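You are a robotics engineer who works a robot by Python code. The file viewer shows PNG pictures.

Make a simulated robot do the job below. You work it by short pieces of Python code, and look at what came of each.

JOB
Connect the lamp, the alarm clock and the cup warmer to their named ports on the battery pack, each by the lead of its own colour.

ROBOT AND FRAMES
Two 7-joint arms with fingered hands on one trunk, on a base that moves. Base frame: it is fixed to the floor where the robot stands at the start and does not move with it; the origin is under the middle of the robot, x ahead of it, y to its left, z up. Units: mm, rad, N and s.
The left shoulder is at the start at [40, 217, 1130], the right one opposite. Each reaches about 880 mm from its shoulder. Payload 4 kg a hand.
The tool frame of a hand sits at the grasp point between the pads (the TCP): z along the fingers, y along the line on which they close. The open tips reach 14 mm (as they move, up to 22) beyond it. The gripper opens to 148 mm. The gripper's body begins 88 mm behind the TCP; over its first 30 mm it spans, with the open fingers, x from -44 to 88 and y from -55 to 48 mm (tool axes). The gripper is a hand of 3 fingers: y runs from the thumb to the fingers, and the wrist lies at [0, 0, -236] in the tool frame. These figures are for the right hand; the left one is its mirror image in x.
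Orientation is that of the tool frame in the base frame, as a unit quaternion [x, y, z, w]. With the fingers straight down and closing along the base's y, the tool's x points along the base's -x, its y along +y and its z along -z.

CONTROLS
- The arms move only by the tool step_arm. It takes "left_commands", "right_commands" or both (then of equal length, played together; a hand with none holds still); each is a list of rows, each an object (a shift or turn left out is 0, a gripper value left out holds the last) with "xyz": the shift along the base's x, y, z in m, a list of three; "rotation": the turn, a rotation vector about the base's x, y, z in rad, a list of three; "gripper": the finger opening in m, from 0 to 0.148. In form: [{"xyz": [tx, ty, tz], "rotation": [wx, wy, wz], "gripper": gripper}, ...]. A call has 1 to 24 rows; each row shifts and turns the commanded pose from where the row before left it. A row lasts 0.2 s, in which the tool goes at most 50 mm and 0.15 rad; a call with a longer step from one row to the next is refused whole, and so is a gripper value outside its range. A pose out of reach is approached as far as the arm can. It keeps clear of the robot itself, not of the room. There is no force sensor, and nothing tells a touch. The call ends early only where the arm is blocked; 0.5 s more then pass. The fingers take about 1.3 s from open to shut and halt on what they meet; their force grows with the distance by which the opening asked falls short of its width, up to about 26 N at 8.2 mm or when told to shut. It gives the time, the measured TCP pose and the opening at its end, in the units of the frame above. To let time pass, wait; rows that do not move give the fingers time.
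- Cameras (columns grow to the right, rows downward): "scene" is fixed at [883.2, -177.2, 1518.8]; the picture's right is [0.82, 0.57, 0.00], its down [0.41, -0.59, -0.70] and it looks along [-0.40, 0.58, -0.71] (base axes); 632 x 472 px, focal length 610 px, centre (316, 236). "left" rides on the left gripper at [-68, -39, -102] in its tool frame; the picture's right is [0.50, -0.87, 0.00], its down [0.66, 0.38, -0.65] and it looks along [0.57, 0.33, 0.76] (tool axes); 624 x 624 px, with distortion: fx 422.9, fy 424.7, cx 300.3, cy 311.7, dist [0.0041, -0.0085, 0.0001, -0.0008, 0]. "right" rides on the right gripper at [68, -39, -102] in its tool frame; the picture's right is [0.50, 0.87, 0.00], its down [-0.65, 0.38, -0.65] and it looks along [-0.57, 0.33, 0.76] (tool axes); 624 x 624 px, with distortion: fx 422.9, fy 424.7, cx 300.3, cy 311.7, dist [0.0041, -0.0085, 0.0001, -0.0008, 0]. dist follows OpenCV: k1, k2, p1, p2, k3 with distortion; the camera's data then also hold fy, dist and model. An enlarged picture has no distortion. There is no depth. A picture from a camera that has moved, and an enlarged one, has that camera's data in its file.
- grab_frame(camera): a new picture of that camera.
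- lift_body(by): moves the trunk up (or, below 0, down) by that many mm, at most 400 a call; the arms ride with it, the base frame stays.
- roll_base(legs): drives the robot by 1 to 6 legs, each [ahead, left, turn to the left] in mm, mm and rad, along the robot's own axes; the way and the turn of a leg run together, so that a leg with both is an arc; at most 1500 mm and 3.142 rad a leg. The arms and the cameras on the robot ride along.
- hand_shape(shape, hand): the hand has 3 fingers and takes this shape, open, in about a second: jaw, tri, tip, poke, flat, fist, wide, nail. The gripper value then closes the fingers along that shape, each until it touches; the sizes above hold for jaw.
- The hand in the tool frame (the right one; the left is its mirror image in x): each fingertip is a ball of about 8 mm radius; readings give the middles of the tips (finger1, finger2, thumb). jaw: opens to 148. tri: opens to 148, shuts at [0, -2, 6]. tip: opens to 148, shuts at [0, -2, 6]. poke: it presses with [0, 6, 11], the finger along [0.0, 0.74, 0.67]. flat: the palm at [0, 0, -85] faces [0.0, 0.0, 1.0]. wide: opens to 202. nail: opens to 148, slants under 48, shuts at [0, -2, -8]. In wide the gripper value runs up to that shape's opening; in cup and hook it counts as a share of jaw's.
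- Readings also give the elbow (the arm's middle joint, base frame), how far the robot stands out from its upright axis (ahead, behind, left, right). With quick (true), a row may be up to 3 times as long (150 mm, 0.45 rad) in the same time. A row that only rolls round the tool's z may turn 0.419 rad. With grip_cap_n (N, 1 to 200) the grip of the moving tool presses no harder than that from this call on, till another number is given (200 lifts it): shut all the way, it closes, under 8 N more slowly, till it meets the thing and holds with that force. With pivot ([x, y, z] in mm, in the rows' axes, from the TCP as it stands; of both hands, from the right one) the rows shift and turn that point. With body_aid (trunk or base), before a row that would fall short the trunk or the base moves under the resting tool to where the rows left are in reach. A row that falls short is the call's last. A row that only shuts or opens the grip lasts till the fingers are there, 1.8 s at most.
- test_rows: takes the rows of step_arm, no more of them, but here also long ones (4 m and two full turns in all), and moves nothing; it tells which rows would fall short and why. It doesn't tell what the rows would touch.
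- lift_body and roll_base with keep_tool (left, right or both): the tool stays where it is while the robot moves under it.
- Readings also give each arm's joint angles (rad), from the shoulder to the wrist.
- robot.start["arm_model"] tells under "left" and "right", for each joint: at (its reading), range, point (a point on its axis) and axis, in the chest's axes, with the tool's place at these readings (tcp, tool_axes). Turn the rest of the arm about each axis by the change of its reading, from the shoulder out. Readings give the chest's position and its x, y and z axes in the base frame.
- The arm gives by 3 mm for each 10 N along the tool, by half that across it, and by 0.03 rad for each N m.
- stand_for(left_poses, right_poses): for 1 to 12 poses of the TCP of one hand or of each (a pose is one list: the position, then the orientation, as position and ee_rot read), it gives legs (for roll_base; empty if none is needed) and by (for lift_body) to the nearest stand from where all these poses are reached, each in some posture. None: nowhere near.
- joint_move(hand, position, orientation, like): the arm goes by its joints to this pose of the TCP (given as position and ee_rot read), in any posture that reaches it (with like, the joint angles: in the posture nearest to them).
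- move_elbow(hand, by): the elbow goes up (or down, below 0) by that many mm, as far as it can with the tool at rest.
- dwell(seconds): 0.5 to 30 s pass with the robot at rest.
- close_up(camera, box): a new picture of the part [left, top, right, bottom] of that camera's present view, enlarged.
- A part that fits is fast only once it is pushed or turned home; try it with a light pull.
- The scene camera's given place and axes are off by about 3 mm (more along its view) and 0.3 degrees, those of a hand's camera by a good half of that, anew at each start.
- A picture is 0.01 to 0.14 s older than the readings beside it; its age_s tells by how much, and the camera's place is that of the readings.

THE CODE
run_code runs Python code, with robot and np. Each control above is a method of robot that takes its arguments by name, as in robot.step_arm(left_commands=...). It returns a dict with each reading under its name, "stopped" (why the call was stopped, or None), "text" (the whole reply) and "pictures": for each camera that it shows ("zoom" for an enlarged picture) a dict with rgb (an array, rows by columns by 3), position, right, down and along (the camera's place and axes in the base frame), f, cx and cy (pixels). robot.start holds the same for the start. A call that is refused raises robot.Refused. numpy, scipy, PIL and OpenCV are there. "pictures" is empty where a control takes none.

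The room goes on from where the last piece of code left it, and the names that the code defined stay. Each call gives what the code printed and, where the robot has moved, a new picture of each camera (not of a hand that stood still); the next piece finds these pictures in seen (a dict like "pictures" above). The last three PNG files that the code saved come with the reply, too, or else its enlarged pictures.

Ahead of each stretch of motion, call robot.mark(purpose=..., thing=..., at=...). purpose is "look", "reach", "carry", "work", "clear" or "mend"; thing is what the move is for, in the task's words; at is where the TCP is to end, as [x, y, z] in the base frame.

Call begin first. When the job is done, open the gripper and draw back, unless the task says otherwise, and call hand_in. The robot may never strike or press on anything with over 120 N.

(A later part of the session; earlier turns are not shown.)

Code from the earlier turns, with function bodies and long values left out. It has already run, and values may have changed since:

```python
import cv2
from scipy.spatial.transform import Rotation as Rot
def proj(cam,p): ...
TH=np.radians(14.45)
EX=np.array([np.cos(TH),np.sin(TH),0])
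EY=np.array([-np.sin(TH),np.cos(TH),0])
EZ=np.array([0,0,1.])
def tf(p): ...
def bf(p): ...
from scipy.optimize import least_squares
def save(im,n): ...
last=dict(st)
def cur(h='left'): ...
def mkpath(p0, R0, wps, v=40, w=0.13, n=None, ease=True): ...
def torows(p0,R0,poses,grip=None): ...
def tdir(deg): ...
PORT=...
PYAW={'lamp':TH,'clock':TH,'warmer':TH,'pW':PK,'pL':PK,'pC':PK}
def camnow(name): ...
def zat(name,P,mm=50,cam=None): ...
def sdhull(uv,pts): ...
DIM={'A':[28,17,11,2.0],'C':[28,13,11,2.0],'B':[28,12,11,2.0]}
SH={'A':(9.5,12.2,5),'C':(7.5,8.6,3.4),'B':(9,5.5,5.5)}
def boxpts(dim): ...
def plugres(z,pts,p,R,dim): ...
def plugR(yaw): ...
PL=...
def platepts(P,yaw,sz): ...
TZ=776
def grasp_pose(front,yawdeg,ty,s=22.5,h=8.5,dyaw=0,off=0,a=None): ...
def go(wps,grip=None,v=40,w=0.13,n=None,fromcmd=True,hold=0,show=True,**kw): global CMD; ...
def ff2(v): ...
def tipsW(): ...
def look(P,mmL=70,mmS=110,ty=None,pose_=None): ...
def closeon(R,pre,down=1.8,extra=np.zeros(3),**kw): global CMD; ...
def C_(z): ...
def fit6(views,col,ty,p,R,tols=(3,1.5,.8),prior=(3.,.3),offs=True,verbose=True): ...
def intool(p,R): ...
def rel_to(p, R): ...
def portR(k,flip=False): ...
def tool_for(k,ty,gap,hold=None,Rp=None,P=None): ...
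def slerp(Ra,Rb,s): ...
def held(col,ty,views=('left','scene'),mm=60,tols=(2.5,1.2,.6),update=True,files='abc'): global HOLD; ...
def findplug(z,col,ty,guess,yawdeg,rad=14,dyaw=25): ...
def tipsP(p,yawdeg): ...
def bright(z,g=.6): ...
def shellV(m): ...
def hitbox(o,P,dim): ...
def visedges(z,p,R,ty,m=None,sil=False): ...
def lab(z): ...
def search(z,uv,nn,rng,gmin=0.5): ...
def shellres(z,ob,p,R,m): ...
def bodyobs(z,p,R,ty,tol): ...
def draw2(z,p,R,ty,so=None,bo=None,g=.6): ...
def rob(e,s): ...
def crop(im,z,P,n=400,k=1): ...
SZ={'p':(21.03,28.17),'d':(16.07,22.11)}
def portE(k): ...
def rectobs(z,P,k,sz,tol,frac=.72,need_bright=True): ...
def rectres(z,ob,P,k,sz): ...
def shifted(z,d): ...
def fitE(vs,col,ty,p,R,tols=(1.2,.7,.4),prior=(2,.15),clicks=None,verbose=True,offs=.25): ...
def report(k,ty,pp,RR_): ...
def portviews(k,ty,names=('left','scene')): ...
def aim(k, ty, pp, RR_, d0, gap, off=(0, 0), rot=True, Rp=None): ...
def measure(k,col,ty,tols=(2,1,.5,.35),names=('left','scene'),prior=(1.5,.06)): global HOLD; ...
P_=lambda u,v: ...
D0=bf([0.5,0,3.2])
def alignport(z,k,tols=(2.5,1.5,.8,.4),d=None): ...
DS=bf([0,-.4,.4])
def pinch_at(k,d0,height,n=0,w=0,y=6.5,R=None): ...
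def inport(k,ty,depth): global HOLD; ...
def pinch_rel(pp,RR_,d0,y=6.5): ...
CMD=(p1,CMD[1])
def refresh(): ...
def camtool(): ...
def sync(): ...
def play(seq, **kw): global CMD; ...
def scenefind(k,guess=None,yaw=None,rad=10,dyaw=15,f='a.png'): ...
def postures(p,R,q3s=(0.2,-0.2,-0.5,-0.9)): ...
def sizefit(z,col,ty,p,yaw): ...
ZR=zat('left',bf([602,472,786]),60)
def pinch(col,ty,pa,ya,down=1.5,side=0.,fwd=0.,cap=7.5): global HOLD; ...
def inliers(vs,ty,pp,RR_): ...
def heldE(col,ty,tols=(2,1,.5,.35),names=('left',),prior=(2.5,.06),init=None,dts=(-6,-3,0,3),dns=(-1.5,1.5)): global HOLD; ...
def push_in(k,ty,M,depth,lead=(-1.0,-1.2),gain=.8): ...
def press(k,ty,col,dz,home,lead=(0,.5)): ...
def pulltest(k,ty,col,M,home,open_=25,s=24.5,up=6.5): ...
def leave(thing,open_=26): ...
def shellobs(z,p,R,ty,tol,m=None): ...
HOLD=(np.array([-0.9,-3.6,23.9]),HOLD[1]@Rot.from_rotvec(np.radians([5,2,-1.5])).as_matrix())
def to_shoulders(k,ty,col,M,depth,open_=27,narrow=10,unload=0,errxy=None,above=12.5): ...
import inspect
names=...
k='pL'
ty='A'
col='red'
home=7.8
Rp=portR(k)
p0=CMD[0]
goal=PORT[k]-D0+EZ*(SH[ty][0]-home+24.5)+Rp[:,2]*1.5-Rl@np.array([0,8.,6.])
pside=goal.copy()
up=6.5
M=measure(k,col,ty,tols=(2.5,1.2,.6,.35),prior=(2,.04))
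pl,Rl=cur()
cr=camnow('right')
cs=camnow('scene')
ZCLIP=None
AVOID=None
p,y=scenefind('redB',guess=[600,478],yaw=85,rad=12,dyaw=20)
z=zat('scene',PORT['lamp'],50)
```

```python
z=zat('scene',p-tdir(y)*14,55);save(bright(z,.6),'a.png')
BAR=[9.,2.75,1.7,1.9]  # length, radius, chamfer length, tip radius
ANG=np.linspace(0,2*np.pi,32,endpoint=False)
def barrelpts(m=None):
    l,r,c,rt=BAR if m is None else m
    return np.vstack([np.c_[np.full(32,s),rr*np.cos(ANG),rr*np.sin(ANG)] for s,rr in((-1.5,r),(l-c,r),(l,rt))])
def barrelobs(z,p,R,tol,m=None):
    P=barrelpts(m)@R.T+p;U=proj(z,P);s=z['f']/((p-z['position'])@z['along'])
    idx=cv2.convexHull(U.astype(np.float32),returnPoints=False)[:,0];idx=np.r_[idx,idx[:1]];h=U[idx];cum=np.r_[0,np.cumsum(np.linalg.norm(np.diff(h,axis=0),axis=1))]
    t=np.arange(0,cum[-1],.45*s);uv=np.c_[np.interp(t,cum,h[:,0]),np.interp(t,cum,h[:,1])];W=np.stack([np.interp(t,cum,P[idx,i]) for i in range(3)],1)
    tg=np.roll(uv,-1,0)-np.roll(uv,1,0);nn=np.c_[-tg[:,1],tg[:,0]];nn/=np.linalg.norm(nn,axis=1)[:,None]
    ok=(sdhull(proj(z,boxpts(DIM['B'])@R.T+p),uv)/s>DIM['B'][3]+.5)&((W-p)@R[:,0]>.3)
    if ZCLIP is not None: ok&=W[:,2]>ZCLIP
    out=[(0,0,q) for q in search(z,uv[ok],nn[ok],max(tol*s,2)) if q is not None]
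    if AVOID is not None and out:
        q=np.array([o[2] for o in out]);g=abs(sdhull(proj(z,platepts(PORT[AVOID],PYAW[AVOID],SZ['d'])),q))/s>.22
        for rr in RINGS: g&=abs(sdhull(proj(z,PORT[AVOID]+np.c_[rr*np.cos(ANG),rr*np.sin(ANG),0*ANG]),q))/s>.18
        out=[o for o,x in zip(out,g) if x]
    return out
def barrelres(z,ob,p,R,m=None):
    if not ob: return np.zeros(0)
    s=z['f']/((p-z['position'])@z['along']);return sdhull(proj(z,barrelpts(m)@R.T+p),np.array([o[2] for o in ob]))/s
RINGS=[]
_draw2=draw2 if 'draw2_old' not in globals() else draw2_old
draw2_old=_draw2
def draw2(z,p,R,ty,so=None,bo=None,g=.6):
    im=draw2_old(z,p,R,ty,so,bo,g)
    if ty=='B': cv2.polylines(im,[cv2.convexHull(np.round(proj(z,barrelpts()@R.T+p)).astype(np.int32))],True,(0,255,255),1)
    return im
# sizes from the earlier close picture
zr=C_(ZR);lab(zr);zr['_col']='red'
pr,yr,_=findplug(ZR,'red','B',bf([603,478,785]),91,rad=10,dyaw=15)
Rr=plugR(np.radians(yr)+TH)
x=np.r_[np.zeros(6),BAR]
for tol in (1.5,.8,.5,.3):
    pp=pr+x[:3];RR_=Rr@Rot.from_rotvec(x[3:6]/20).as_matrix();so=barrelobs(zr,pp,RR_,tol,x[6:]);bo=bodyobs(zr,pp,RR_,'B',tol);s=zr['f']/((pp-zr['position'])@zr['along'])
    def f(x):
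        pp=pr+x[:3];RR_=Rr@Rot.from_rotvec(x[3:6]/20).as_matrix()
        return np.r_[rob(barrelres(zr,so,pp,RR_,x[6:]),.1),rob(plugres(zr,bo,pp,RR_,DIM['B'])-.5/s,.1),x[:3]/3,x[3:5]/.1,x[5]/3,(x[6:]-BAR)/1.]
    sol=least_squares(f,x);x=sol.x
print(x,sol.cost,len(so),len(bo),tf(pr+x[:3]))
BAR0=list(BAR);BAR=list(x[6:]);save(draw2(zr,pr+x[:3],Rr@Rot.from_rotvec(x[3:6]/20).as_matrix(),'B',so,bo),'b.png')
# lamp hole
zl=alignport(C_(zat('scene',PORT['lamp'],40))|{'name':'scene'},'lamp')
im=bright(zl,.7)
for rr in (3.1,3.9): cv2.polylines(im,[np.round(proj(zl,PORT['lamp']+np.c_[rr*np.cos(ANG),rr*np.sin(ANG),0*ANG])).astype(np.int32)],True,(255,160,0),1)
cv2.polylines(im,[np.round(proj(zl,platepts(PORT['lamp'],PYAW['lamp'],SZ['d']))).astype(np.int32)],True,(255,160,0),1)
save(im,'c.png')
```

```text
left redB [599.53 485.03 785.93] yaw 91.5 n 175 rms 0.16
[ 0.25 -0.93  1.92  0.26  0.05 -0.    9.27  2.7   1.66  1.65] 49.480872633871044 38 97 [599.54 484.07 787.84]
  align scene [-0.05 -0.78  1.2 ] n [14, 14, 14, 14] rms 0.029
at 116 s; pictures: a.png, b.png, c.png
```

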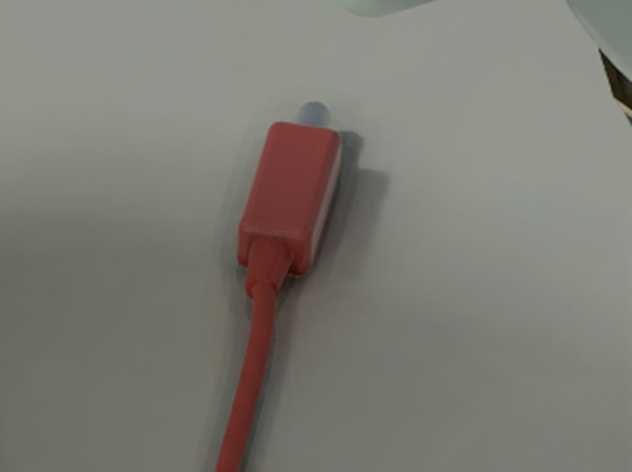

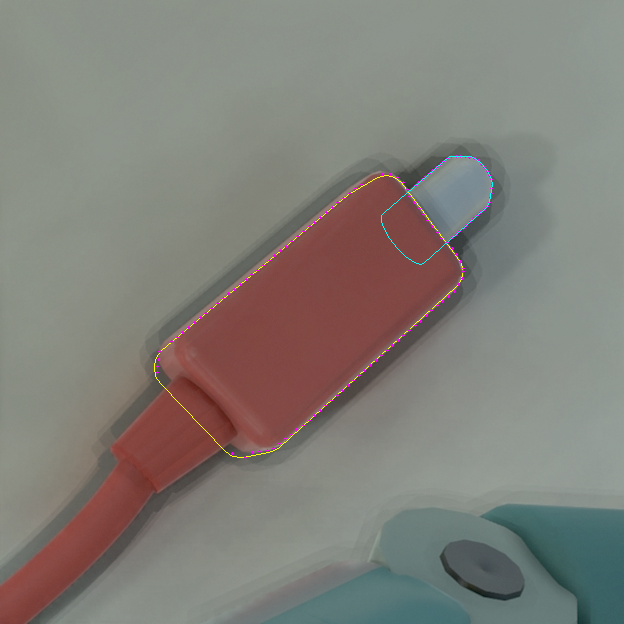

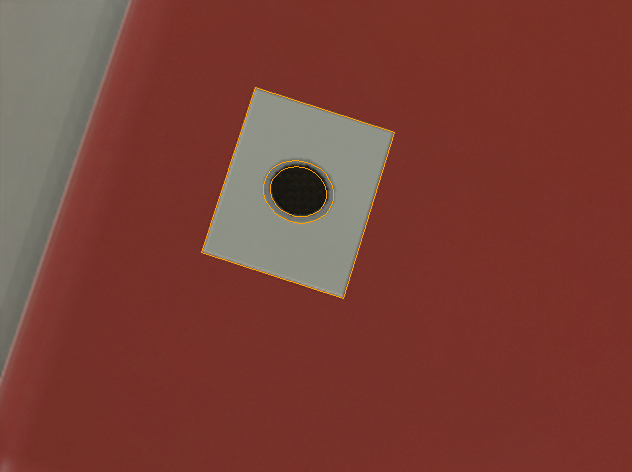

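```python
SH['B']=(BAR[0],2*BAR[1],2*BAR[1]);RINGS=[3.15,3.9]
pp,RR_,ims=fitE([shifted(C_(z),DS)],'red','B',p,plugR(np.radians(y-4)+TH),tols=(1.5,1,.5,.3),prior=(1.0,.08));save(ims[0],'a.png')
print(tf(pp),tf(RR_.T),np.degrees(np.arctan2(*tf(RR_[:,0])[[1,0]])))
HP=np.array([[-21,13,6,8],[21,13,6,8],[-38,22,-12,10],[38,22,-12,10],[-50,30,-45,12],[50,30,-45,12],[-40,25,-80,14],[40,25,-80,14],[0,-24,6,8],[0,-44,-12,10],[0,-58,-45,12],[0,-40,-80,14],[0,0,-112,50],[0,0,-160,42],[0,0,-200,40],[0,0,-236,48],[-68,-39,-102,22]],float)
def boxd(P,c,yaw,half):
    R=plugR(np.radians(yaw));q=np.abs((P-c)@R)-half;return np.linalg.norm(np.maximum(q,0),axis=1)+np.minimum(q.max(1),0)
def obstacles(P):
    o={'table':P[:,2]-TZ,'wall':628-P[:,1]}
    o['pack']=boxd(P,np.array([835,305,817]),19,np.array([62,104,38]))
    o['clock']=boxd(P,np.array([792,136,810]),0,np.array([35,38,30]))
    o['lamp']=boxd(P,np.array([820,38,793]),0,np.array([72,45,13]))
    o['head']=np.linalg.norm(P-[851,33,965],axis=1)-55
    o['warmer']=boxd(P,np.array([805,498,793]),0,np.array([75,52,13]))
    for k in PLUGGED: c=tf(PORT[k]);o[k]=boxd(P,c+[0,0,20],0,np.array([6,9,20]))
    return o
PLUGGED=['pW','pL','pC']
def chk(wps,v=35,w=.13,skip=0):
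    path=mkpath(CMD[0],CMD[1],wps,v=v,w=w);print('rows',len(path))
    for i,(pp,RR_) in enumerate(path):
        P=tf(HP[:,:3]@RR_.T+pp);o=obstacles(P);m=sorted((float((d-HP[:,3]).min()),n,int((d-HP[:,3]).argmin())) for n,d in o.items())[:2]
        print(i,tf(pp).round(),[(round(a),b,c) for a,b,c in m])
    print(robot.test_rows(left_commands=torows(CMD[0],CMD[1],path,None))['text']) if len(path)<=24 else None
    return path
pB=pp.copy();pB[2]=TZ+5.5;yB=float(np.degrees(np.arctan2(*tf(RR_[:,0])[[1,0]])))
pG,RG=grasp_pose(pB,yB,'B',s=20.5,h=7)
postures(pG,RG)
p0,R0=CMD
wps=[(p0-R0[:,2]*32+EZ*16,R0),(bf([690,345,925]),slerp(R0,RG,.42)),(bf([612,430,862]),slerp(R0,RG,.88)),(pG+EZ*20-tdir(yB)*4,RG)]
path=chk(wps)
```

```text
fit cost 9.0 n [(22, 87)] sd [0.36 0.68 0.62 0.44 0.3  0.12] offs []
[596.08 482.21 785.93] [[-0.09  0.99  0.04]
 [-1.   -0.1   0.02]
 [ 0.02 -0.04  1.  ]] 95.41412921461256
   [ 0.4   0.54  0.2   1.53  0.64 -2.62 -0.76] [354. 291. 859.]
   [ 0.4   0.84 -0.2   1.53  1.34 -2.84 -0.15] [348. 369. 916.]
   [ 0.5   1.   -0.5   1.53  1.49 -2.7  -0.04] [355. 400. 961.]
   [ 0.71  1.12 -0.9   1.53  1.56 -2.48 -0.02] [ 367.  417. 1009.]
rows 20
0 [809. 302. 898.] [(4, 'pL', 1), (13, 'pack', 9)]
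1 [794. 298. 922.] [(28, 'pL', 0), (35, 'pC', 1)]
2 [779. 300. 923.] [(33, 'pL', 0), (37, 'pC', 1)]
3 [764. 304. 924.] [(42, 'pC', 1), (42, 'pL', 0)]
4 [748. 310. 924.] [(49, 'pC', 1), (55, 'pL', 0)]
5 [734. 318. 925.] [(57, 'pC', 1), (60, 'pack', 0)]
6 [719. 326. 925.] [(65, 'pack', 0), (66, 'pC', 1)]
7 [706. 334. 925.] [(70, 'pack', 0), (77, 'pC', 1)]
8 [693. 343. 925.] [(74, 'pack', 1), (86, 'pC', 1)]
9 [682. 351. 924.] [(76, 'pack', 1), (93, 'pC', 3)]
10 [671. 360. 921.] [(76, 'pack', 1), (97, 'pC', 3)]
11 [660. 369. 916.] [(77, 'pack', 1), (101, 'pC', 3)]
12 [650. 380. 909.] [(78, 'pack', 1), (105, 'table', 0)]
13 [641. 390. 900.] [(74, 'pack', 3), (95, 'table', 0)]
14 [631. 402. 890.] [(73, 'pack', 3), (85, 'table', 0)]
15 [623. 413. 879.] [(71, 'pack', 5), (74, 'table', 0)]
16 [615. 425. 867.] [(63, 'table', 0), (67, 'pack', 5)]
17 [608. 438. 852.] [(49, 'table', 0), (68, 'pack', 5)]
18 [601. 452. 829.] [(27, 'table', 0), (76, 'pack', 5)]
19 [598. 459. 817.] [(15, 'table', 0), (75, 'warmer', 5)]
every row is in reach
left fingertips at the last pose, as now bent (base frame): [[452.0, 589.0, 808.0], [479.0, 598.0, 807.0], [462.0, 601.0, 817.0]]
at 116 s; pictures: scene, a.png
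```

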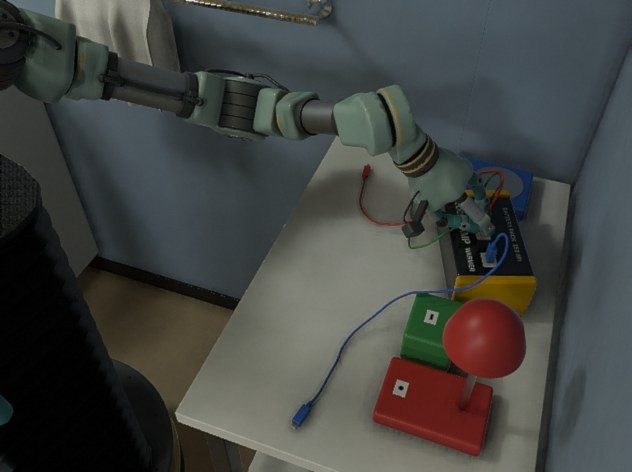

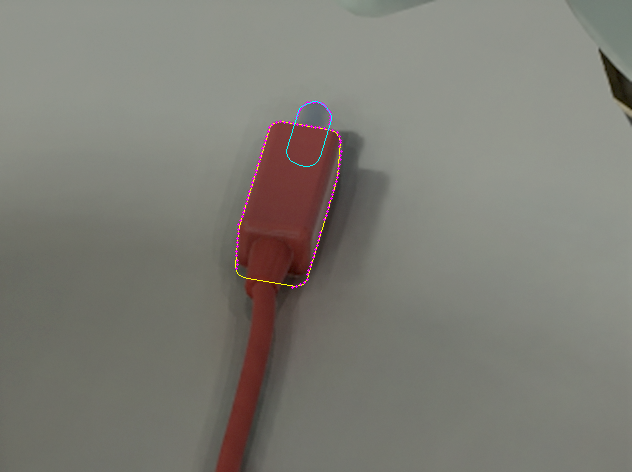

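```python
print([j['range'] for j in robot.start['arm_model']['left']['joints']] if 'joints' in robot.start['arm_model']['left'] else robot.start['arm_model']['left'].keys())
p0,R0=leave('red plug in the LAMP port',open_=27)
robot.mark(purpose='reach',thing='red barrel plug',at=[float(v) for v in pG])
wps=[(p0-R0[:,2]*32+EZ*16,R0),(bf([690,345,922]),slerp(R0,RG,.42)),(bf([612,430,858]),slerp(R0,RG,.86)),(pG+EZ*18-tdir(yB)*3,RG)]
go(wps,grip=27,v=35)
sync();a,b=look(pB-tdir(yB)*12,60,80)
pa,ya,im=findplug(a,'red','B',pB,yB,rad=8,dyaw=10);save(im,'a.png');save(bright(b,.7),'b.png');print(tipsP(pa,ya))
```

```text
dict_keys(['at', 'range', 'point', 'axis', 'slides', 'tcp', 'tool_axes'])
stopped None | t 117.7 | L [812.68 304.85 886.1 ] z [ 0.63  0.2  -0.75] x [-0.29  0.96  0.01] w 27.5 
   q [0.761, 0.829, -0.353, 1.484, 1.007, -1.73, 1.185] elbow [416. 345. 969.] tips [[-19.2, 11.5, 5.9], [18.9, 11.3, 6.3], [0.2, -21.5, 6.6]] chest [84.0, -39.3, 1130.1]
   err [-0.31  0.93 -3.22] [-3.34  0.11  0.83]
stopped None | t 122.0 | L [598.4  459.93 813.5 ] z [-0.07  0.71 -0.7 ] x [ 1.    0.09 -0.01] w 27.5 
   q [0.771, 1.154, -0.942, 1.578, 1.66, -2.546, 0.054] elbow [ 366.  420. 1025.] tips [[-19.2, 11.5, 5.9], [18.9, 11.3, 6.3], [0.2, -21.5, 6.6]] chest [82.0, -37.3, 1131.8]
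   rows 19 err [ 0.21 -0.11 -1.66] [-5.86  5.88  0.59]
left redB [591.96 485.88 785.93] yaw 94.6 n 163 rms 0.22
[[-29.56  14.3   14.77]
 [-28.69 -23.79  14.55]
 [ -5.79  -4.87  37.85]]
at 122 s; pictures: scene, left, a.png, b.png
```

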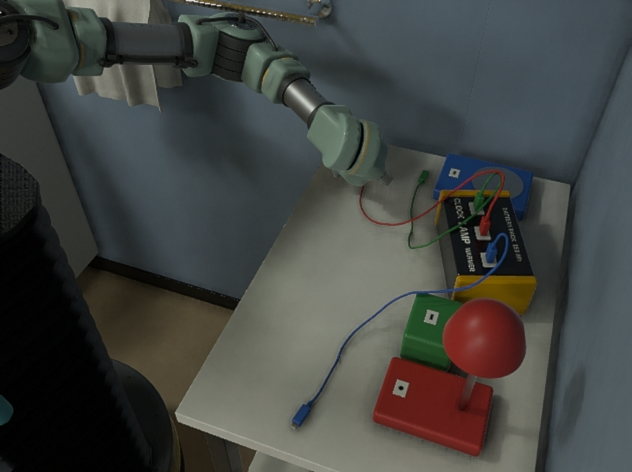

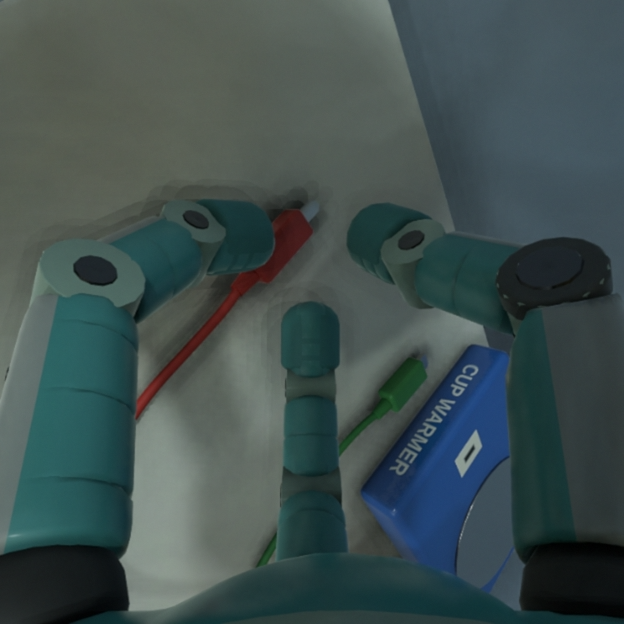

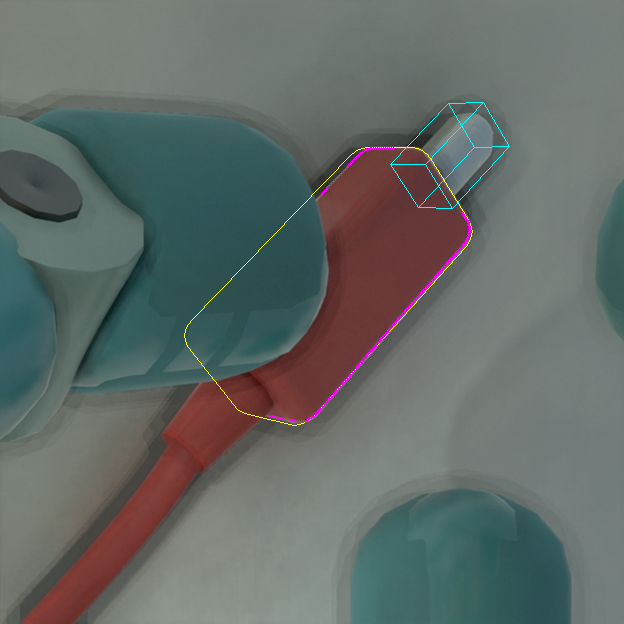

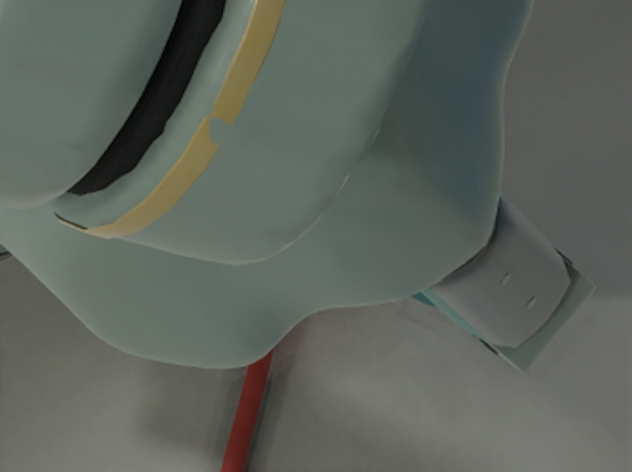

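```python
za=C_(a);lab(za);za['_col']='red';zs=shifted(C_(z),DS);lab(zs);zs['_col']='red'
V=[(zr,pr,yr),(za,pa,ya),(zs,pB,yB)]
dim0=np.array(DIM['B'],float);x=np.r_[dim0,BAR,np.zeros(12)]
def PV(x,i):
    o=x[8+4*i:12+4*i];q=V[i][1].copy();q[2]=TZ+x[2]/2;return q+o[:3],plugR(np.radians(V[i][2])+TH+o[3]/20)
for tol in (1.2,.8,.5,.3):
    DIM['B']=list(x[:4]);SH['B']=(x[4],2*x[5],2*x[5])
    ob=[(barrelobs(V[i][0],*PV(x,i),tol,x[4:8]),bodyobs(V[i][0],*PV(x,i),'B',tol)) for i in range(3)]
    def f(x):
        r=[]
        for i in range(3):
            zz=V[i][0];pp,RR_=PV(x,i);s=zz['f']/((pp-zz['position'])@zz['along'])
            r+=[rob(barrelres(zz,ob[i][0],pp,RR_,x[4:8]),.1),rob(plugres(zz,ob[i][1],pp,RR_,x[:4])-.5/s,.1),x[8+4*i:12+4*i]/[4,4,1.5,2]]
        return np.concatenate(r+[(x[:4]-dim0)/1.5,(x[4:8]-BAR)/.7])
    sol=least_squares(f,x);x=sol.x
print(x[:8],x[8:].reshape(3,4),sol.cost,[(len(o[0]),len(o[1])) for o in ob])
DIM['B']=list(x[:4]);BAR=list(x[4:8]);SH['B']=(BAR[0],2*BAR[1],2*BAR[1])
ims=[draw2(V[i][0],*PV(x,i),'B',*ob[i]) for i in range(3)]
save(np.hstack([cv2.resize(i,(520,520)) for i in ims]),'a.png')
pa2,Ra2=PV(x,1);ya2=ya+np.degrees(x[15]/20);print(tf(pa2),ya2,tipsP(pa2,ya2))
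pg,yg=scenefind('greenC',guess=[702,510],yaw=90,rad=14,dyaw=20,f='b.png')
zw=zat('left',PORT['warmer'],45);save(bright(zw,.7),'c.png')
```

```text
[27.4  11.83  9.31  1.74  9.1   2.72  1.68  1.67] [[ 0.18 -0.49  2.43  0.02]
 [ 0.57  1.4  -0.45  0.24]
 [-0.7   1.43  0.22  0.09]] 69.86875595894624 [(40, 99), (37, 70), (23, 85)]
[592.86 487.1  784.46] 95.34412789466073 [[-30.52  15.67  16.24]
 [-30.11 -22.43  16.02]
 [ -6.98  -3.79  39.32]]
scene greenC [702.49 506.03 785.1 ] yaw 85.8 n 178 rms 0.22
at 122 s; pictures: a.png, b.png, c.png
```

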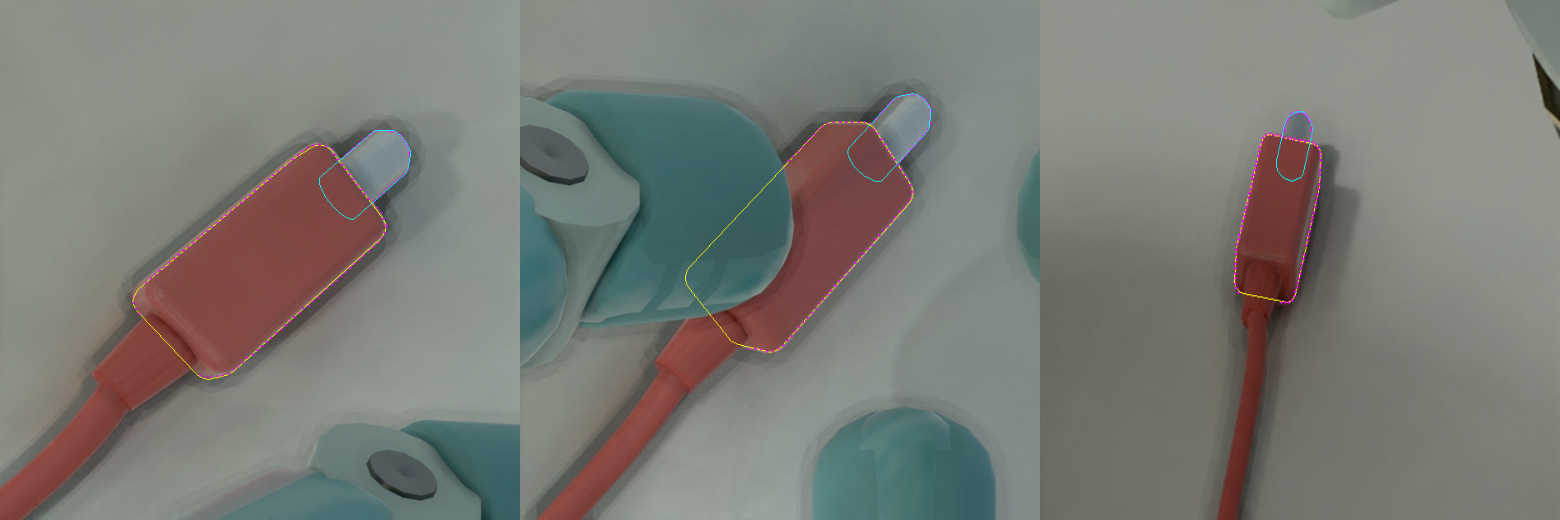

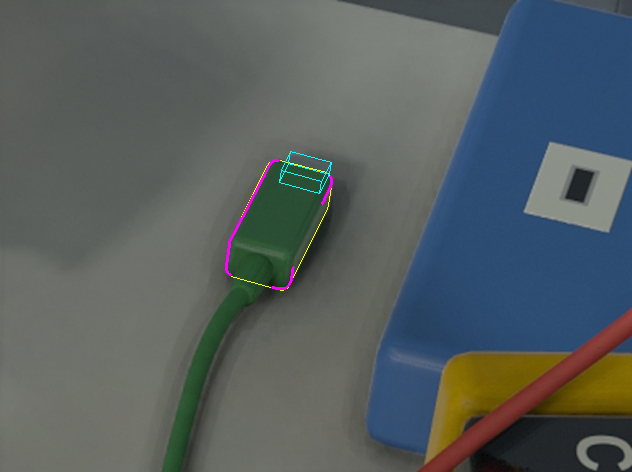

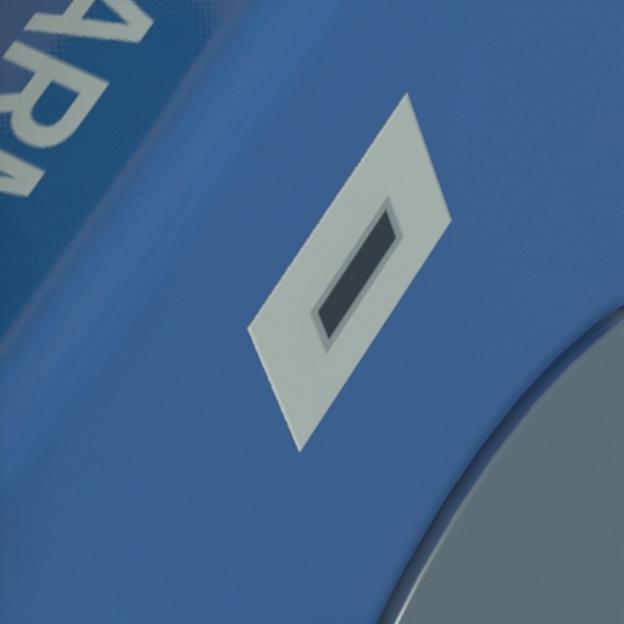

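```python
DIM['B']=[27.75,11.98,9.45,1.76];BAR=[9.2,2.75,1.7,1.69];SH['B']=(9.2,5.5,5.5)
pp,RR_,ims=fitE([za],'red','B',pa2,Ra2,tols=(1,.5,.3),prior=(4,.02));print(tf(pp),tf(RR_[:,0]))
pa=pp.copy();ya=float(np.degrees(np.arctan2(*tf(RR_[:,0])[[1,0]])));print(ya,tipsP(pa,ya))
dz=pa[2]-(TZ+DIM['B'][2]/2);print('dz',dz)
pG,RG=grasp_pose(pa,ya,'B',s=20.5,h=8.0+max(dz,-1.5))
pc,Rc=rel_to(pG,RG);print(tf(pc-CMD[0]))
go([(CMD[0]+(pc-CMD[0])*[.85,.85,.45],Rc),(pc,Rc)],n=4,hold=1)
sync();a,b=look(pa-tdir(ya)*12,60,80)
pp,RR_,ims=fitE([C_(a)],'red','B',pa,plugR(np.radians(ya)+TH),tols=(2,1,.5,.3),prior=(2.5,.02));save(ims[0],'a.png');print(tf(pp),tf(RR_[:,0]));print(tipsP(pp,ya),tipsW())
```

```text
fit cost 5.4 n [(38, 70)] sd [0.12 0.32 0.41 0.9  0.45 0.3 ] offs []
[593.69 488.25 782.67] [-0.1   1.    0.01]
95.57074273292045 [[-31.52  16.73  18.03]
 [-31.27 -21.37  17.81]
 [ -8.06  -2.83  41.11]]
dz -2.314330022158856
[ -3.34   8.31 -16.27]
stopped None | t 123.2 | L [595.54 467.69 799.7 ] z [-0.07  0.71 -0.7 ] x [0.99 0.1  0.  ] w 27.4 
   q [0.728, 1.152, -0.929, 1.552, 1.574, -2.457, -0.003] elbow [ 361.  423. 1019.] tips [[-18.7, 10.5, 5.7], [18.8, 10.1, 5.4], [0.2, -21.5, 6.6]] chest [81.9, -38.6, 1132.2]
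   rows 5 err [ 0.7  -0.66  0.81] [-6.82 -1.1   5.89]
  fit cost 9.6 n [(38, 94)] sd [0.09 0.18 0.23 0.9  0.4  0.26] offs []
[591.69 488.14 783.9 ] [-0.1   0.99  0.01]
[[-21.77  17.85   3.72]
 [-21.44 -19.64   4.43]
 [  1.27  -0.75  26.19]] [[576.04 464.73 787.62]
 [613.33 468.7  788.33]
 [592.32 489.47 810.09]]
at 123 s; pictures: scene, left, a.png
```

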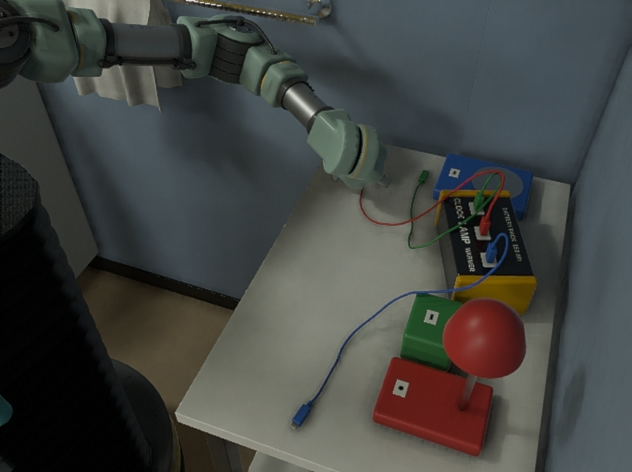

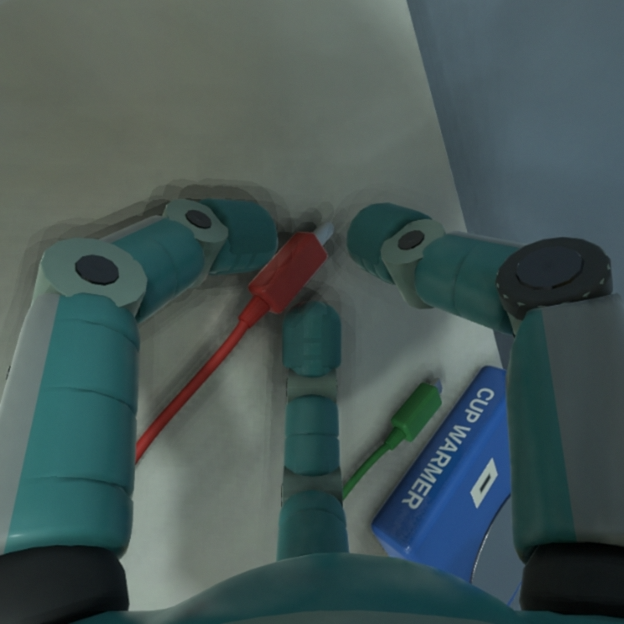

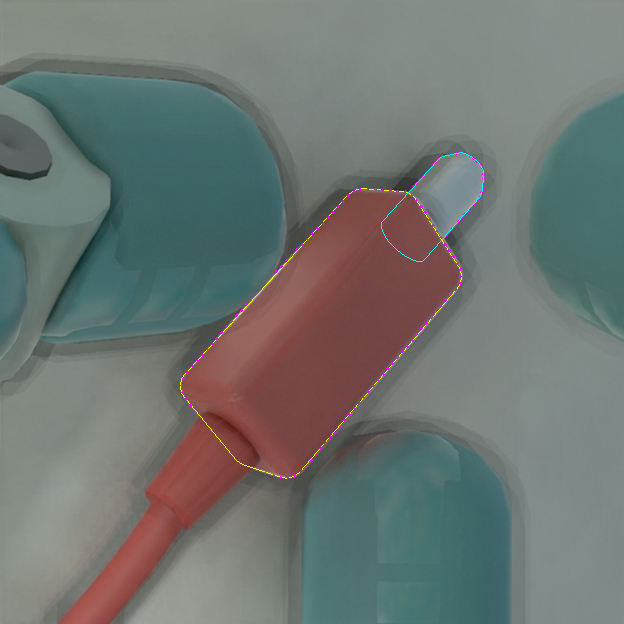

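```python
pa=pp.copy()
pinch('red','B',pa,ya,down=1.8,side=0.8,fwd=-0.5,cap=7.5)
robot.mark(purpose='carry',thing='red barrel plug',at=[float(v) for v in PORT['lamp']+EZ*30])
p0,R0=CMD
play([(p0+EZ*6,None),(p0+EZ*14-EY*2,None),(p0+EZ*22-EY*6,None)])
HOLD=(np.array([-1.0,-6.2,24.0]),HOLD[1])
vs=heldE('red','B',init=HOLD)
```

```text
stopped None | t 125.3 | L [594.56 466.29 796.  ] z [-0.07  0.71 -0.7 ] x [0.99 0.1  0.  ] w 6.1 
   q [0.724, 1.148, -0.93, 1.552, 1.571, -2.454, -0.002] elbow [ 362.  426. 1016.] tips [[-12.3, 4.7, 5.0], [11.6, 3.4, 6.1], [-0.4, -4.0, 3.9]] chest [82.1, -38.2, 1132.0]
   err [ 0.46 -1.48 -1.09] [-9.37 -0.12  3.9 ]
[[582.31 465.33 789.13]
 [605.91 469.47 789.33]
 [593.59 471.8  796.15]]
stopped None | t 126.4 | L [593.8  461.32 817.9 ] z [-0.07  0.71 -0.7 ] x [0.99 0.1  0.  ] w 6.0 
   q [0.771, 1.171, -0.946, 1.597, 1.676, -2.553, 0.077] elbow [ 366.  426. 1026.] tips [[-12.3, 4.7, 5.0], [11.6, 3.4, 6.1], [-0.4, -4.0, 3.9]] chest [82.2, -38.3, 1132.0]
   err [-0.3  -0.45 -1.19] [-9.37 -0.12  3.9 ]
  inliers 21 in tool [-1.9  -5.4  23.57] change (t,w,n) [-0.87  0.89 -0.27] [-0.94  1.38  3.05]
  tips in plug [[-20.0, 11.3, 5.4], [-19.4, -12.7, 5.2], [-15.4, -1.0, 12.3]]
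at 126 s; pictures: scene, left, a.png
```

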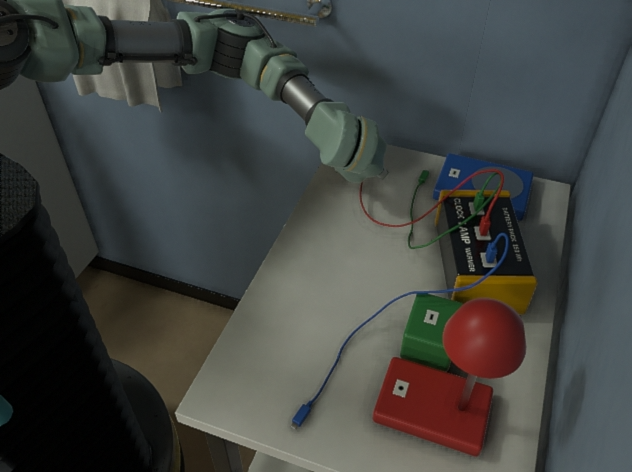

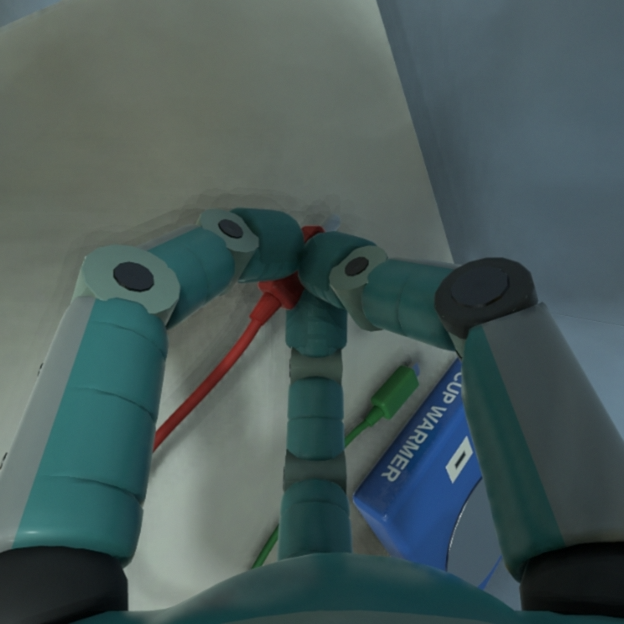

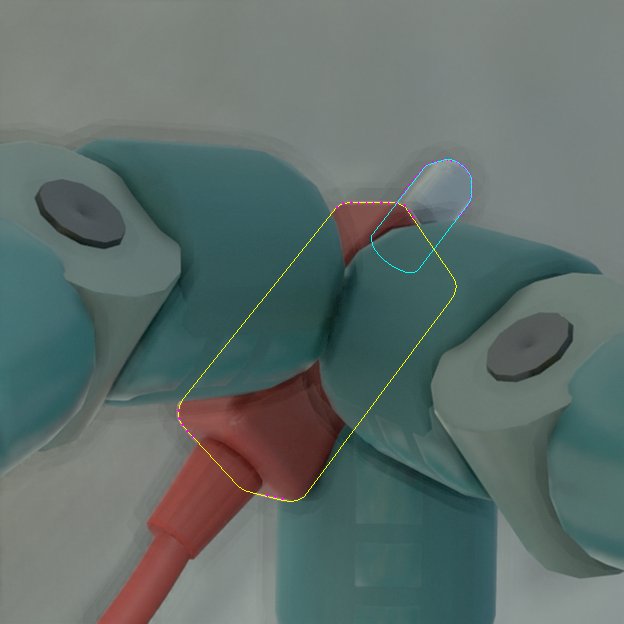

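```python
z=zat('scene',bf([770,370,850]),280);save(bright(z,.7),'a.png')
k='lamp';ty='B';col='red'
pT,RT=tool_for(k,ty,15,P=PORT[k]-D0);print(tf(pT),tf(RT.T));postures(pT,RT)
p0,R0=CMD
wps=[(bf([596,440,870]),slerp(R0,RT,.15)),(bf([620,330,945]),slerp(R0,RT,.55)),(bf([680,130,925]),slerp(R0,RT,.92)),(pT+EZ*14-EX*14+EY*8,RT),(pT,RT)]
path=chk(wps,v=38)
```

```text
[  99.29 1130.95 -103.23] [[1. 0. 0.]
 [0. 1. 0.]
 [0. 0. 1.]]
   [ 0.62 -0.16  0.2   1.72  0.29 -1.88  0.52] [  85.  854. -373.]
   [ 0.62  0.19 -0.2   1.72  0.64 -1.99  1.01] [ 196.  869. -354.]
   [ 0.71  0.41 -0.5   1.72  0.83 -1.95  1.29] [ 265.  907. -361.]
   [ 0.9   0.61 -0.9   1.72  0.97 -1.81  1.55] [ 321.  968. -387.]
rows 88
0 [ 517.  961. -171.] [(-1110, 'table', 15), (-513, 'wall', 15)]
1 [ 518.  950. -135.] [(-1075, 'table', 15), (-502, 'wall', 15)]
2 [520. 938. -99.] [(-1039, 'table', 15), (-491, 'wall', 15)]
3 [521. 927. -63.] [(-1004, 'table', 15), (-480, 'wall', 15)]
4 [522. 915. -27.] [(-969, 'table', 15), (-468, 'wall', 15)]
5 [523. 903.   8.] [(-934, 'table', 15), (-457, 'wall', 15)]
6 [525. 891.  44.] [(-899, 'table', 15), (-445, 'wall', 15)]
7 [526. 878.  79.] [(-864, 'table', 15), (-433, 'wall', 15)]
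8 [527. 865. 114.] [(-830, 'table', 15), (-420, 'wall', 15)]
9 [529. 852. 150.] [(-795, 'table', 15), (-408, 'wall', 15)]
10 [531. 839. 185.] [(-760, 'table', 15), (-395, 'wall', 15)]
11 [533. 825. 220.] [(-726, 'table', 15), (-381, 'wall', 15)]
12 [534. 811. 255.] [(-692, 'table', 15), (-368, 'wall', 15)]
13 [536. 797. 289.] [(-658, 'table', 15), (-354, 'wall', 15)]
14 [538. 782. 324.] [(-624, 'table', 15), (-339, 'wall', 15)]
15 [541. 767. 358.] [(-590, 'table', 15), (-325, 'wall', 15)]
16 [543. 751. 393.] [(-557, 'table', 15), (-310, 'wall', 15)]
17 [545. 736. 427.] [(-524, 'table', 15), (-294, 'wall', 15)]
18 [548. 719. 461.] [(-491, 'table', 15), (-278, 'wall', 15)]
19 [550. 702. 494.] [(-458, 'table', 15), (-262, 'wall', 15)]
20 [553. 685. 527.] [(-425, 'table', 15), (-245, 'wall', 15)]
21 [556. 667. 560.] [(-393, 'table', 15), (-227, 'wall', 15)]
22 [559. 649. 593.] [(-361, 'table', 15), (-209, 'wall', 15)]
23 [562. 630. 625.] [(-330, 'table', 15), (-191, 'wall', 15)]
24 [566. 610. 657.] [(-299, 'table', 15), (-171, 'wall', 15)]
25 [569. 590. 689.] [(-269, 'table', 15), (-151, 'wall', 15)]
26 [573. 569. 720.] [(-239, 'table', 15), (-130, 'wall', 15)]
27 [577. 547. 750.] [(-210, 'table', 15), (-109, 'wall', 15)]
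28 [581. 524. 779.] [(-181, 'table', 15), (-86, 'wall', 15)]
29 [585. 500. 808.] [(-154, 'table', 15), (-62, 'wall', 15)]
30 [590. 475. 836.] [(-127, 'table', 15), (-37, 'wall', 15)]
31 [594. 448. 862.] [(-102, 'table', 15), (-11, 'wall', 15)]
32 [598. 428. 882.] [(-91, 'table', 15), (8, 'wall', 15)]
33 [601. 412. 898.] [(-86, 'table', 15), (24, 'wall', 15)]
34 [605. 396. 914.] [(-81, 'table', 15), (43, 'wall', 15)]
35 [608. 380. 928.] [(-78, 'table', 15), (65, 'wall', 15)]
36 [613. 361. 939.] [(-78, 'table', 15), (91, 'wall', 15)]
37 [617. 341. 944.] [(-82, 'table', 15), (99, 'pack', 12)]
38 [624. 315. 945.] [(-91, 'table', 15), (87, 'pack', 12)]
39 [634. 279. 943.] [(-100, 'table', 15), (84, 'pack', 12)]
40 [645. 243. 941.] [(-107, 'table', 15), (85, 'pack', 12)]
41 [656. 207. 938.] [(-115, 'table', 15), (77, 'clock', 12)]
42 [667. 171. 934.] [(-123, 'table', 15), (47, 'clock', 12)]
43 [677. 140. 930.] [(-131, 'table', 15), (32, 'clock', 12)]
44 [680. 131. 921.] [(-142, 'table', 15), (27, 'clock', 7)]
45 [672. 149. 889.] [(-174, 'table', 15), (30, 'clock', 5)]
46 [664. 171. 860.] [(-204, 'table', 15), (47, 'clock', 5)]
47 [654. 194. 831.] [(-232, 'table', 15), (69, 'clock', 5)]
48 [645. 217. 803.] [(-260, 'table', 15), (80, 'pack', 5)]
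49 [635. 241. 776.] [(-288, 'table', 15), (90, 'pack', 5)]
50 [625. 265. 749.] [(-315, 'table', 15), (105, 'pack', 3)]
51 [615. 289. 722.] [(-342, 'table', 15), (118, 'pack', 3)]
52 [604. 313. 695.] [(-369, 'table', 15), (136, 'pack', 3)]
53 [594. 338. 668.] [(-396, 'table', 15), (157, 'pack', 3)]
54 [583. 362. 641.] [(-422, 'table', 15), (183, 'pack', 3)]
55 [573. 386. 615.] [(-449, 'table', 15), (178, 'wall', 15)]
56 [562. 411. 588.] [(-475, 'table', 15), (154, 'wall', 15)]
57 [551. 436. 562.] [(-502, 'table', 15), (130, 'wall', 15)]
58 [540. 460. 536.] [(-528, 'table', 15), (106, 'wall', 15)]
59 [529. 485. 510.] [(-554, 'table', 15), (82, 'wall', 15)]
60 [517. 509. 484.] [(-580, 'table', 15), (57, 'wall', 15)]
61 [506. 534. 458.] [(-606, 'table', 15), (33, 'wall', 15)]
62 [494. 559. 432.] [(-632, 'table', 15), (9, 'wall', 15)]
63 [482. 584. 406.] [(-658, 'table', 15), (-16, 'wall', 15)]
64 [471. 609. 380.] [(-684, 'table', 15), (-40, 'wall', 15)]
65 [459. 633. 355.] [(-709, 'table', 15), (-65, 'wall', 15)]
66 [446. 658. 329.] [(-735, 'table', 15), (-89, 'wall', 15)]
67 [434. 683. 304.] [(-760, 'table', 15), (-113, 'wall', 15)]
68 [421. 708. 279.] [(-786, 'table', 15), (-138, 'wall', 15)]
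69 [409. 733. 253.] [(-811, 'table', 15), (-162, 'wall', 15)]
70 [396. 757. 228.] [(-836, 'table', 15), (-187, 'wall', 15)]
71 [382. 782. 203.] [(-861, 'table', 15), (-211, 'wall', 15)]
72 [369. 807. 178.] [(-886, 'table', 15), (-235, 'wall', 15)]
73 [355. 832. 153.] [(-911, 'table', 15), (-260, 'wall', 15)]
74 [341. 856. 129.] [(-935, 'table', 15), (-284, 'wall', 15)]
75 [327. 881. 104.] [(-960, 'table', 15), (-308, 'wall', 15)]
76 [312. 906.  80.] [(-984, 'table', 15), (-333, 'wall', 15)]
77 [297. 930.  56.] [(-1008, 'table', 15), (-357, 'wall', 15)]
78 [281. 955.  32.] [(-1032, 'table', 15), (-381, 'wall', 15)]
79 [265. 979.   9.] [(-1056, 'table', 15), (-405, 'wall', 15)]
80 [ 248. 1003.  -15.] [(-1079, 'table', 15), (-428, 'wall', 15)]
81 [ 230. 1028.  -37.] [(-1101, 'table', 15), (-452, 'wall', 15)]
82 [ 210. 1051.  -59.] [(-1123, 'table', 15), (-475, 'wall', 12)]
83 [ 189. 1074.  -80.] [(-1144, 'table', 15), (-498, 'wall', 12)]
84 [ 166. 1097. -100.] [(-1164, 'table', 15), (-520, 'wall', 12)]
85 [ 139. 1117. -116.] [(-1180, 'table', 15), (-539, 'wall', 12)]
86 [ 106. 1130. -121.] [(-1185, 'table', 15), (-552, 'wall', 12)]
87 [  99. 1131. -103.] [(-1167, 'table', 15), (-553, 'wall', 12)]
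at 126 s; pictures: a.png
```

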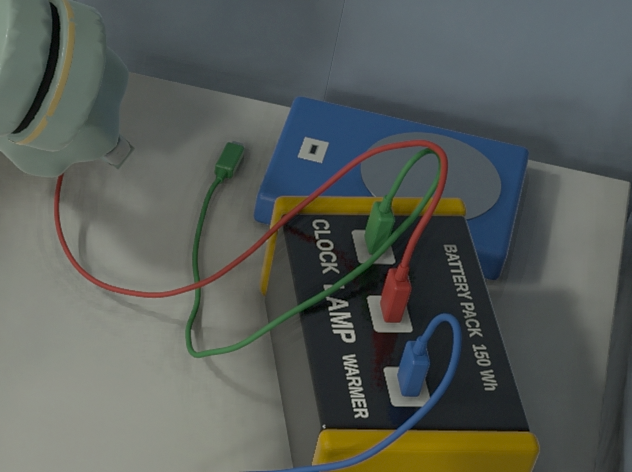

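```python
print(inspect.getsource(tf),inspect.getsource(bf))
print(EX,EY,EZ)
used=set()
for n in names:
    try: used|=set(globals()[n].__code__.co_names)
    except Exception: pass
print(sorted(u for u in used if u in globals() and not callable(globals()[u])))
```

```text
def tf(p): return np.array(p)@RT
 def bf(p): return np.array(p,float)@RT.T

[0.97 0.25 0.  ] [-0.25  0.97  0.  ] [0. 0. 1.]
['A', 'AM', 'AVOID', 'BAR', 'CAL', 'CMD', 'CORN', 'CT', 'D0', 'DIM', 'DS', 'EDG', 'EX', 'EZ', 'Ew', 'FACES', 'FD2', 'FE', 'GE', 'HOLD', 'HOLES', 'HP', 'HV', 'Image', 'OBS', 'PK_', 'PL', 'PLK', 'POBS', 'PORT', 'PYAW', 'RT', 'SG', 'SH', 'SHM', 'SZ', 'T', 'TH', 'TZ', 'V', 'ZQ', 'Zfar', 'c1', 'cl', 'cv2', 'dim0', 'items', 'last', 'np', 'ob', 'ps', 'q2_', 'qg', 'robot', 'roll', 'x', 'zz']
at 126 s; pictures: none, as the robot has not moved
```

```python
RT=np.stack([EX,EY,EZ],1);print(tf(PORT['lamp']),tf(CMD[0]))
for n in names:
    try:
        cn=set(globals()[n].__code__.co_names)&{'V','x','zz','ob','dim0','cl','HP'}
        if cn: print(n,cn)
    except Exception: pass
pI,RI=tool_for(k,ty,15,P=PORT[k]-D0);print(tf(pI),tf(RI.T));postures(pI,RI)
p0,R0=CMD
wps=[(bf([596,440,870]),slerp(R0,RI,.15)),(bf([620,330,945]),slerp(R0,RI,.55)),(bf([680,130,925]),slerp(R0,RI,.92)),(pI+EZ*14-EX*14+EY*8,RI),(pI,RI)]
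path=chk(wps,v=38)
```

```text
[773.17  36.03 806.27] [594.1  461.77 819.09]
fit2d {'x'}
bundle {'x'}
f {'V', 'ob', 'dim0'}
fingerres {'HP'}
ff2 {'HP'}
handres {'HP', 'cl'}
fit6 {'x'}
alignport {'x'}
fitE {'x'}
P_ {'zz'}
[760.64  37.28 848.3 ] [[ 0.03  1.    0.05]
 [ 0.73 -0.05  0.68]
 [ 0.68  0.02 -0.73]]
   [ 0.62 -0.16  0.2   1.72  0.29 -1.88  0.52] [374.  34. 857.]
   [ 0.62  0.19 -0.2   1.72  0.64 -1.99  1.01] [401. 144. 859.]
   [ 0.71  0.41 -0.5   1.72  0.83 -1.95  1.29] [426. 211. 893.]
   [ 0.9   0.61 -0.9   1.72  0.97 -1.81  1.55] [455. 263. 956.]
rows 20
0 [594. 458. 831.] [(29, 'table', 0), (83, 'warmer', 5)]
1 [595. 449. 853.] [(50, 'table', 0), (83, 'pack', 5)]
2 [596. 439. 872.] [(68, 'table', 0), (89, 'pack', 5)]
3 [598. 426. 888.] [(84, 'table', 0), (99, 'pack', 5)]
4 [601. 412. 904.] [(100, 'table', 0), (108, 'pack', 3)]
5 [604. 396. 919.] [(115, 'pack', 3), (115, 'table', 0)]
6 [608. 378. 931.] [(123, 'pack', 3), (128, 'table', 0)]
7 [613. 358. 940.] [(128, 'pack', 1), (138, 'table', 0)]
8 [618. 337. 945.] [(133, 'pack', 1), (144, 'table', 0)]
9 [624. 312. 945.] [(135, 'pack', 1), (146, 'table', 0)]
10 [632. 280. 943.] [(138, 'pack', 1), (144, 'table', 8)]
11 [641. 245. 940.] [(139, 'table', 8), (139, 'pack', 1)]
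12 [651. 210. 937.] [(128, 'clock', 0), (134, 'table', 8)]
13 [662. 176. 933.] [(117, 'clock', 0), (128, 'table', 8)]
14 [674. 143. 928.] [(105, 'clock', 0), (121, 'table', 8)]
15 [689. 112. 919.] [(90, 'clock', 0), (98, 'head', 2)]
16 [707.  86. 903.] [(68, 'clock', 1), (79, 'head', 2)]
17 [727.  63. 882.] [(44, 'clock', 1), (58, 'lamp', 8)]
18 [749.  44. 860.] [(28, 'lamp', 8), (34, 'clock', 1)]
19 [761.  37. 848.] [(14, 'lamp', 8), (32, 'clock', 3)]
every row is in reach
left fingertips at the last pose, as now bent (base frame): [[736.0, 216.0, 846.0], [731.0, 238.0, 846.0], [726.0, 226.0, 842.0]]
at 126 s; pictures: scene
```

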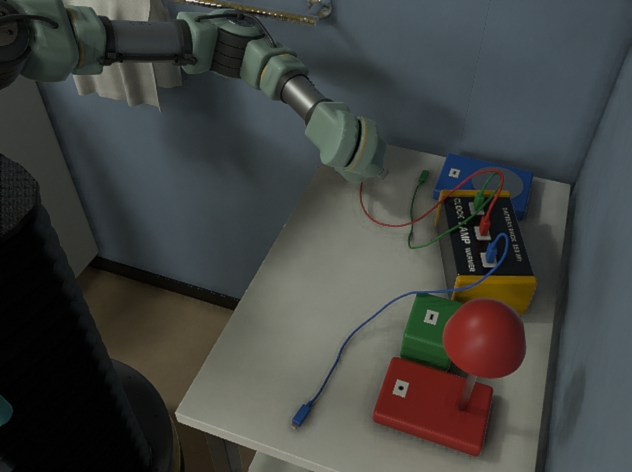

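```python
go(wps,v=38,hold=1)
sync();ZCLIP=None;AVOID=k;M=measure(k,col,ty)
```

```text
stopped None | t 131.2 | L [760.4   37.44 848.7 ] z [ 0.68  0.01 -0.73] x [0.03 1.   0.04] w 5.1 
   q [0.932, 0.646, -0.944, 1.758, 0.986, -1.81, 1.59] elbow [455. 269. 962.] tips [[-12.3, 4.7, 5.0], [9.9, 4.3, 4.3], [-0.5, -5.4, 4.2]] chest [82.7, -40.2, 1131.4]
   rows 21 err [-0.24  0.16  0.4 ] [-3.73 -3.48 -2.23]
  align left [ 0.96 -0.44  2.42] n [14, 14, 14, 14] rms 0.012
  align scene [-0.04 -0.4   0.7 ] n [2, 5, 14, 14] rms 0.014
  fit cost 8.4 n [(29, 18), (3, 14)] sd [0.16 0.15 0.12 0.99 0.27 0.31] offs [ 0.02 -0.12]
tip vs port: above 14.11  w -0.33  n -0.21 | rot about t,w,n [ 2.69  3.04 -0.4 ]
  in hand change (t,w,n) [-0.68  0.57  0.09] [ 2.58  2.85 -0.41]
at 131 s; pictures: scene, left, a.png, b.png
```

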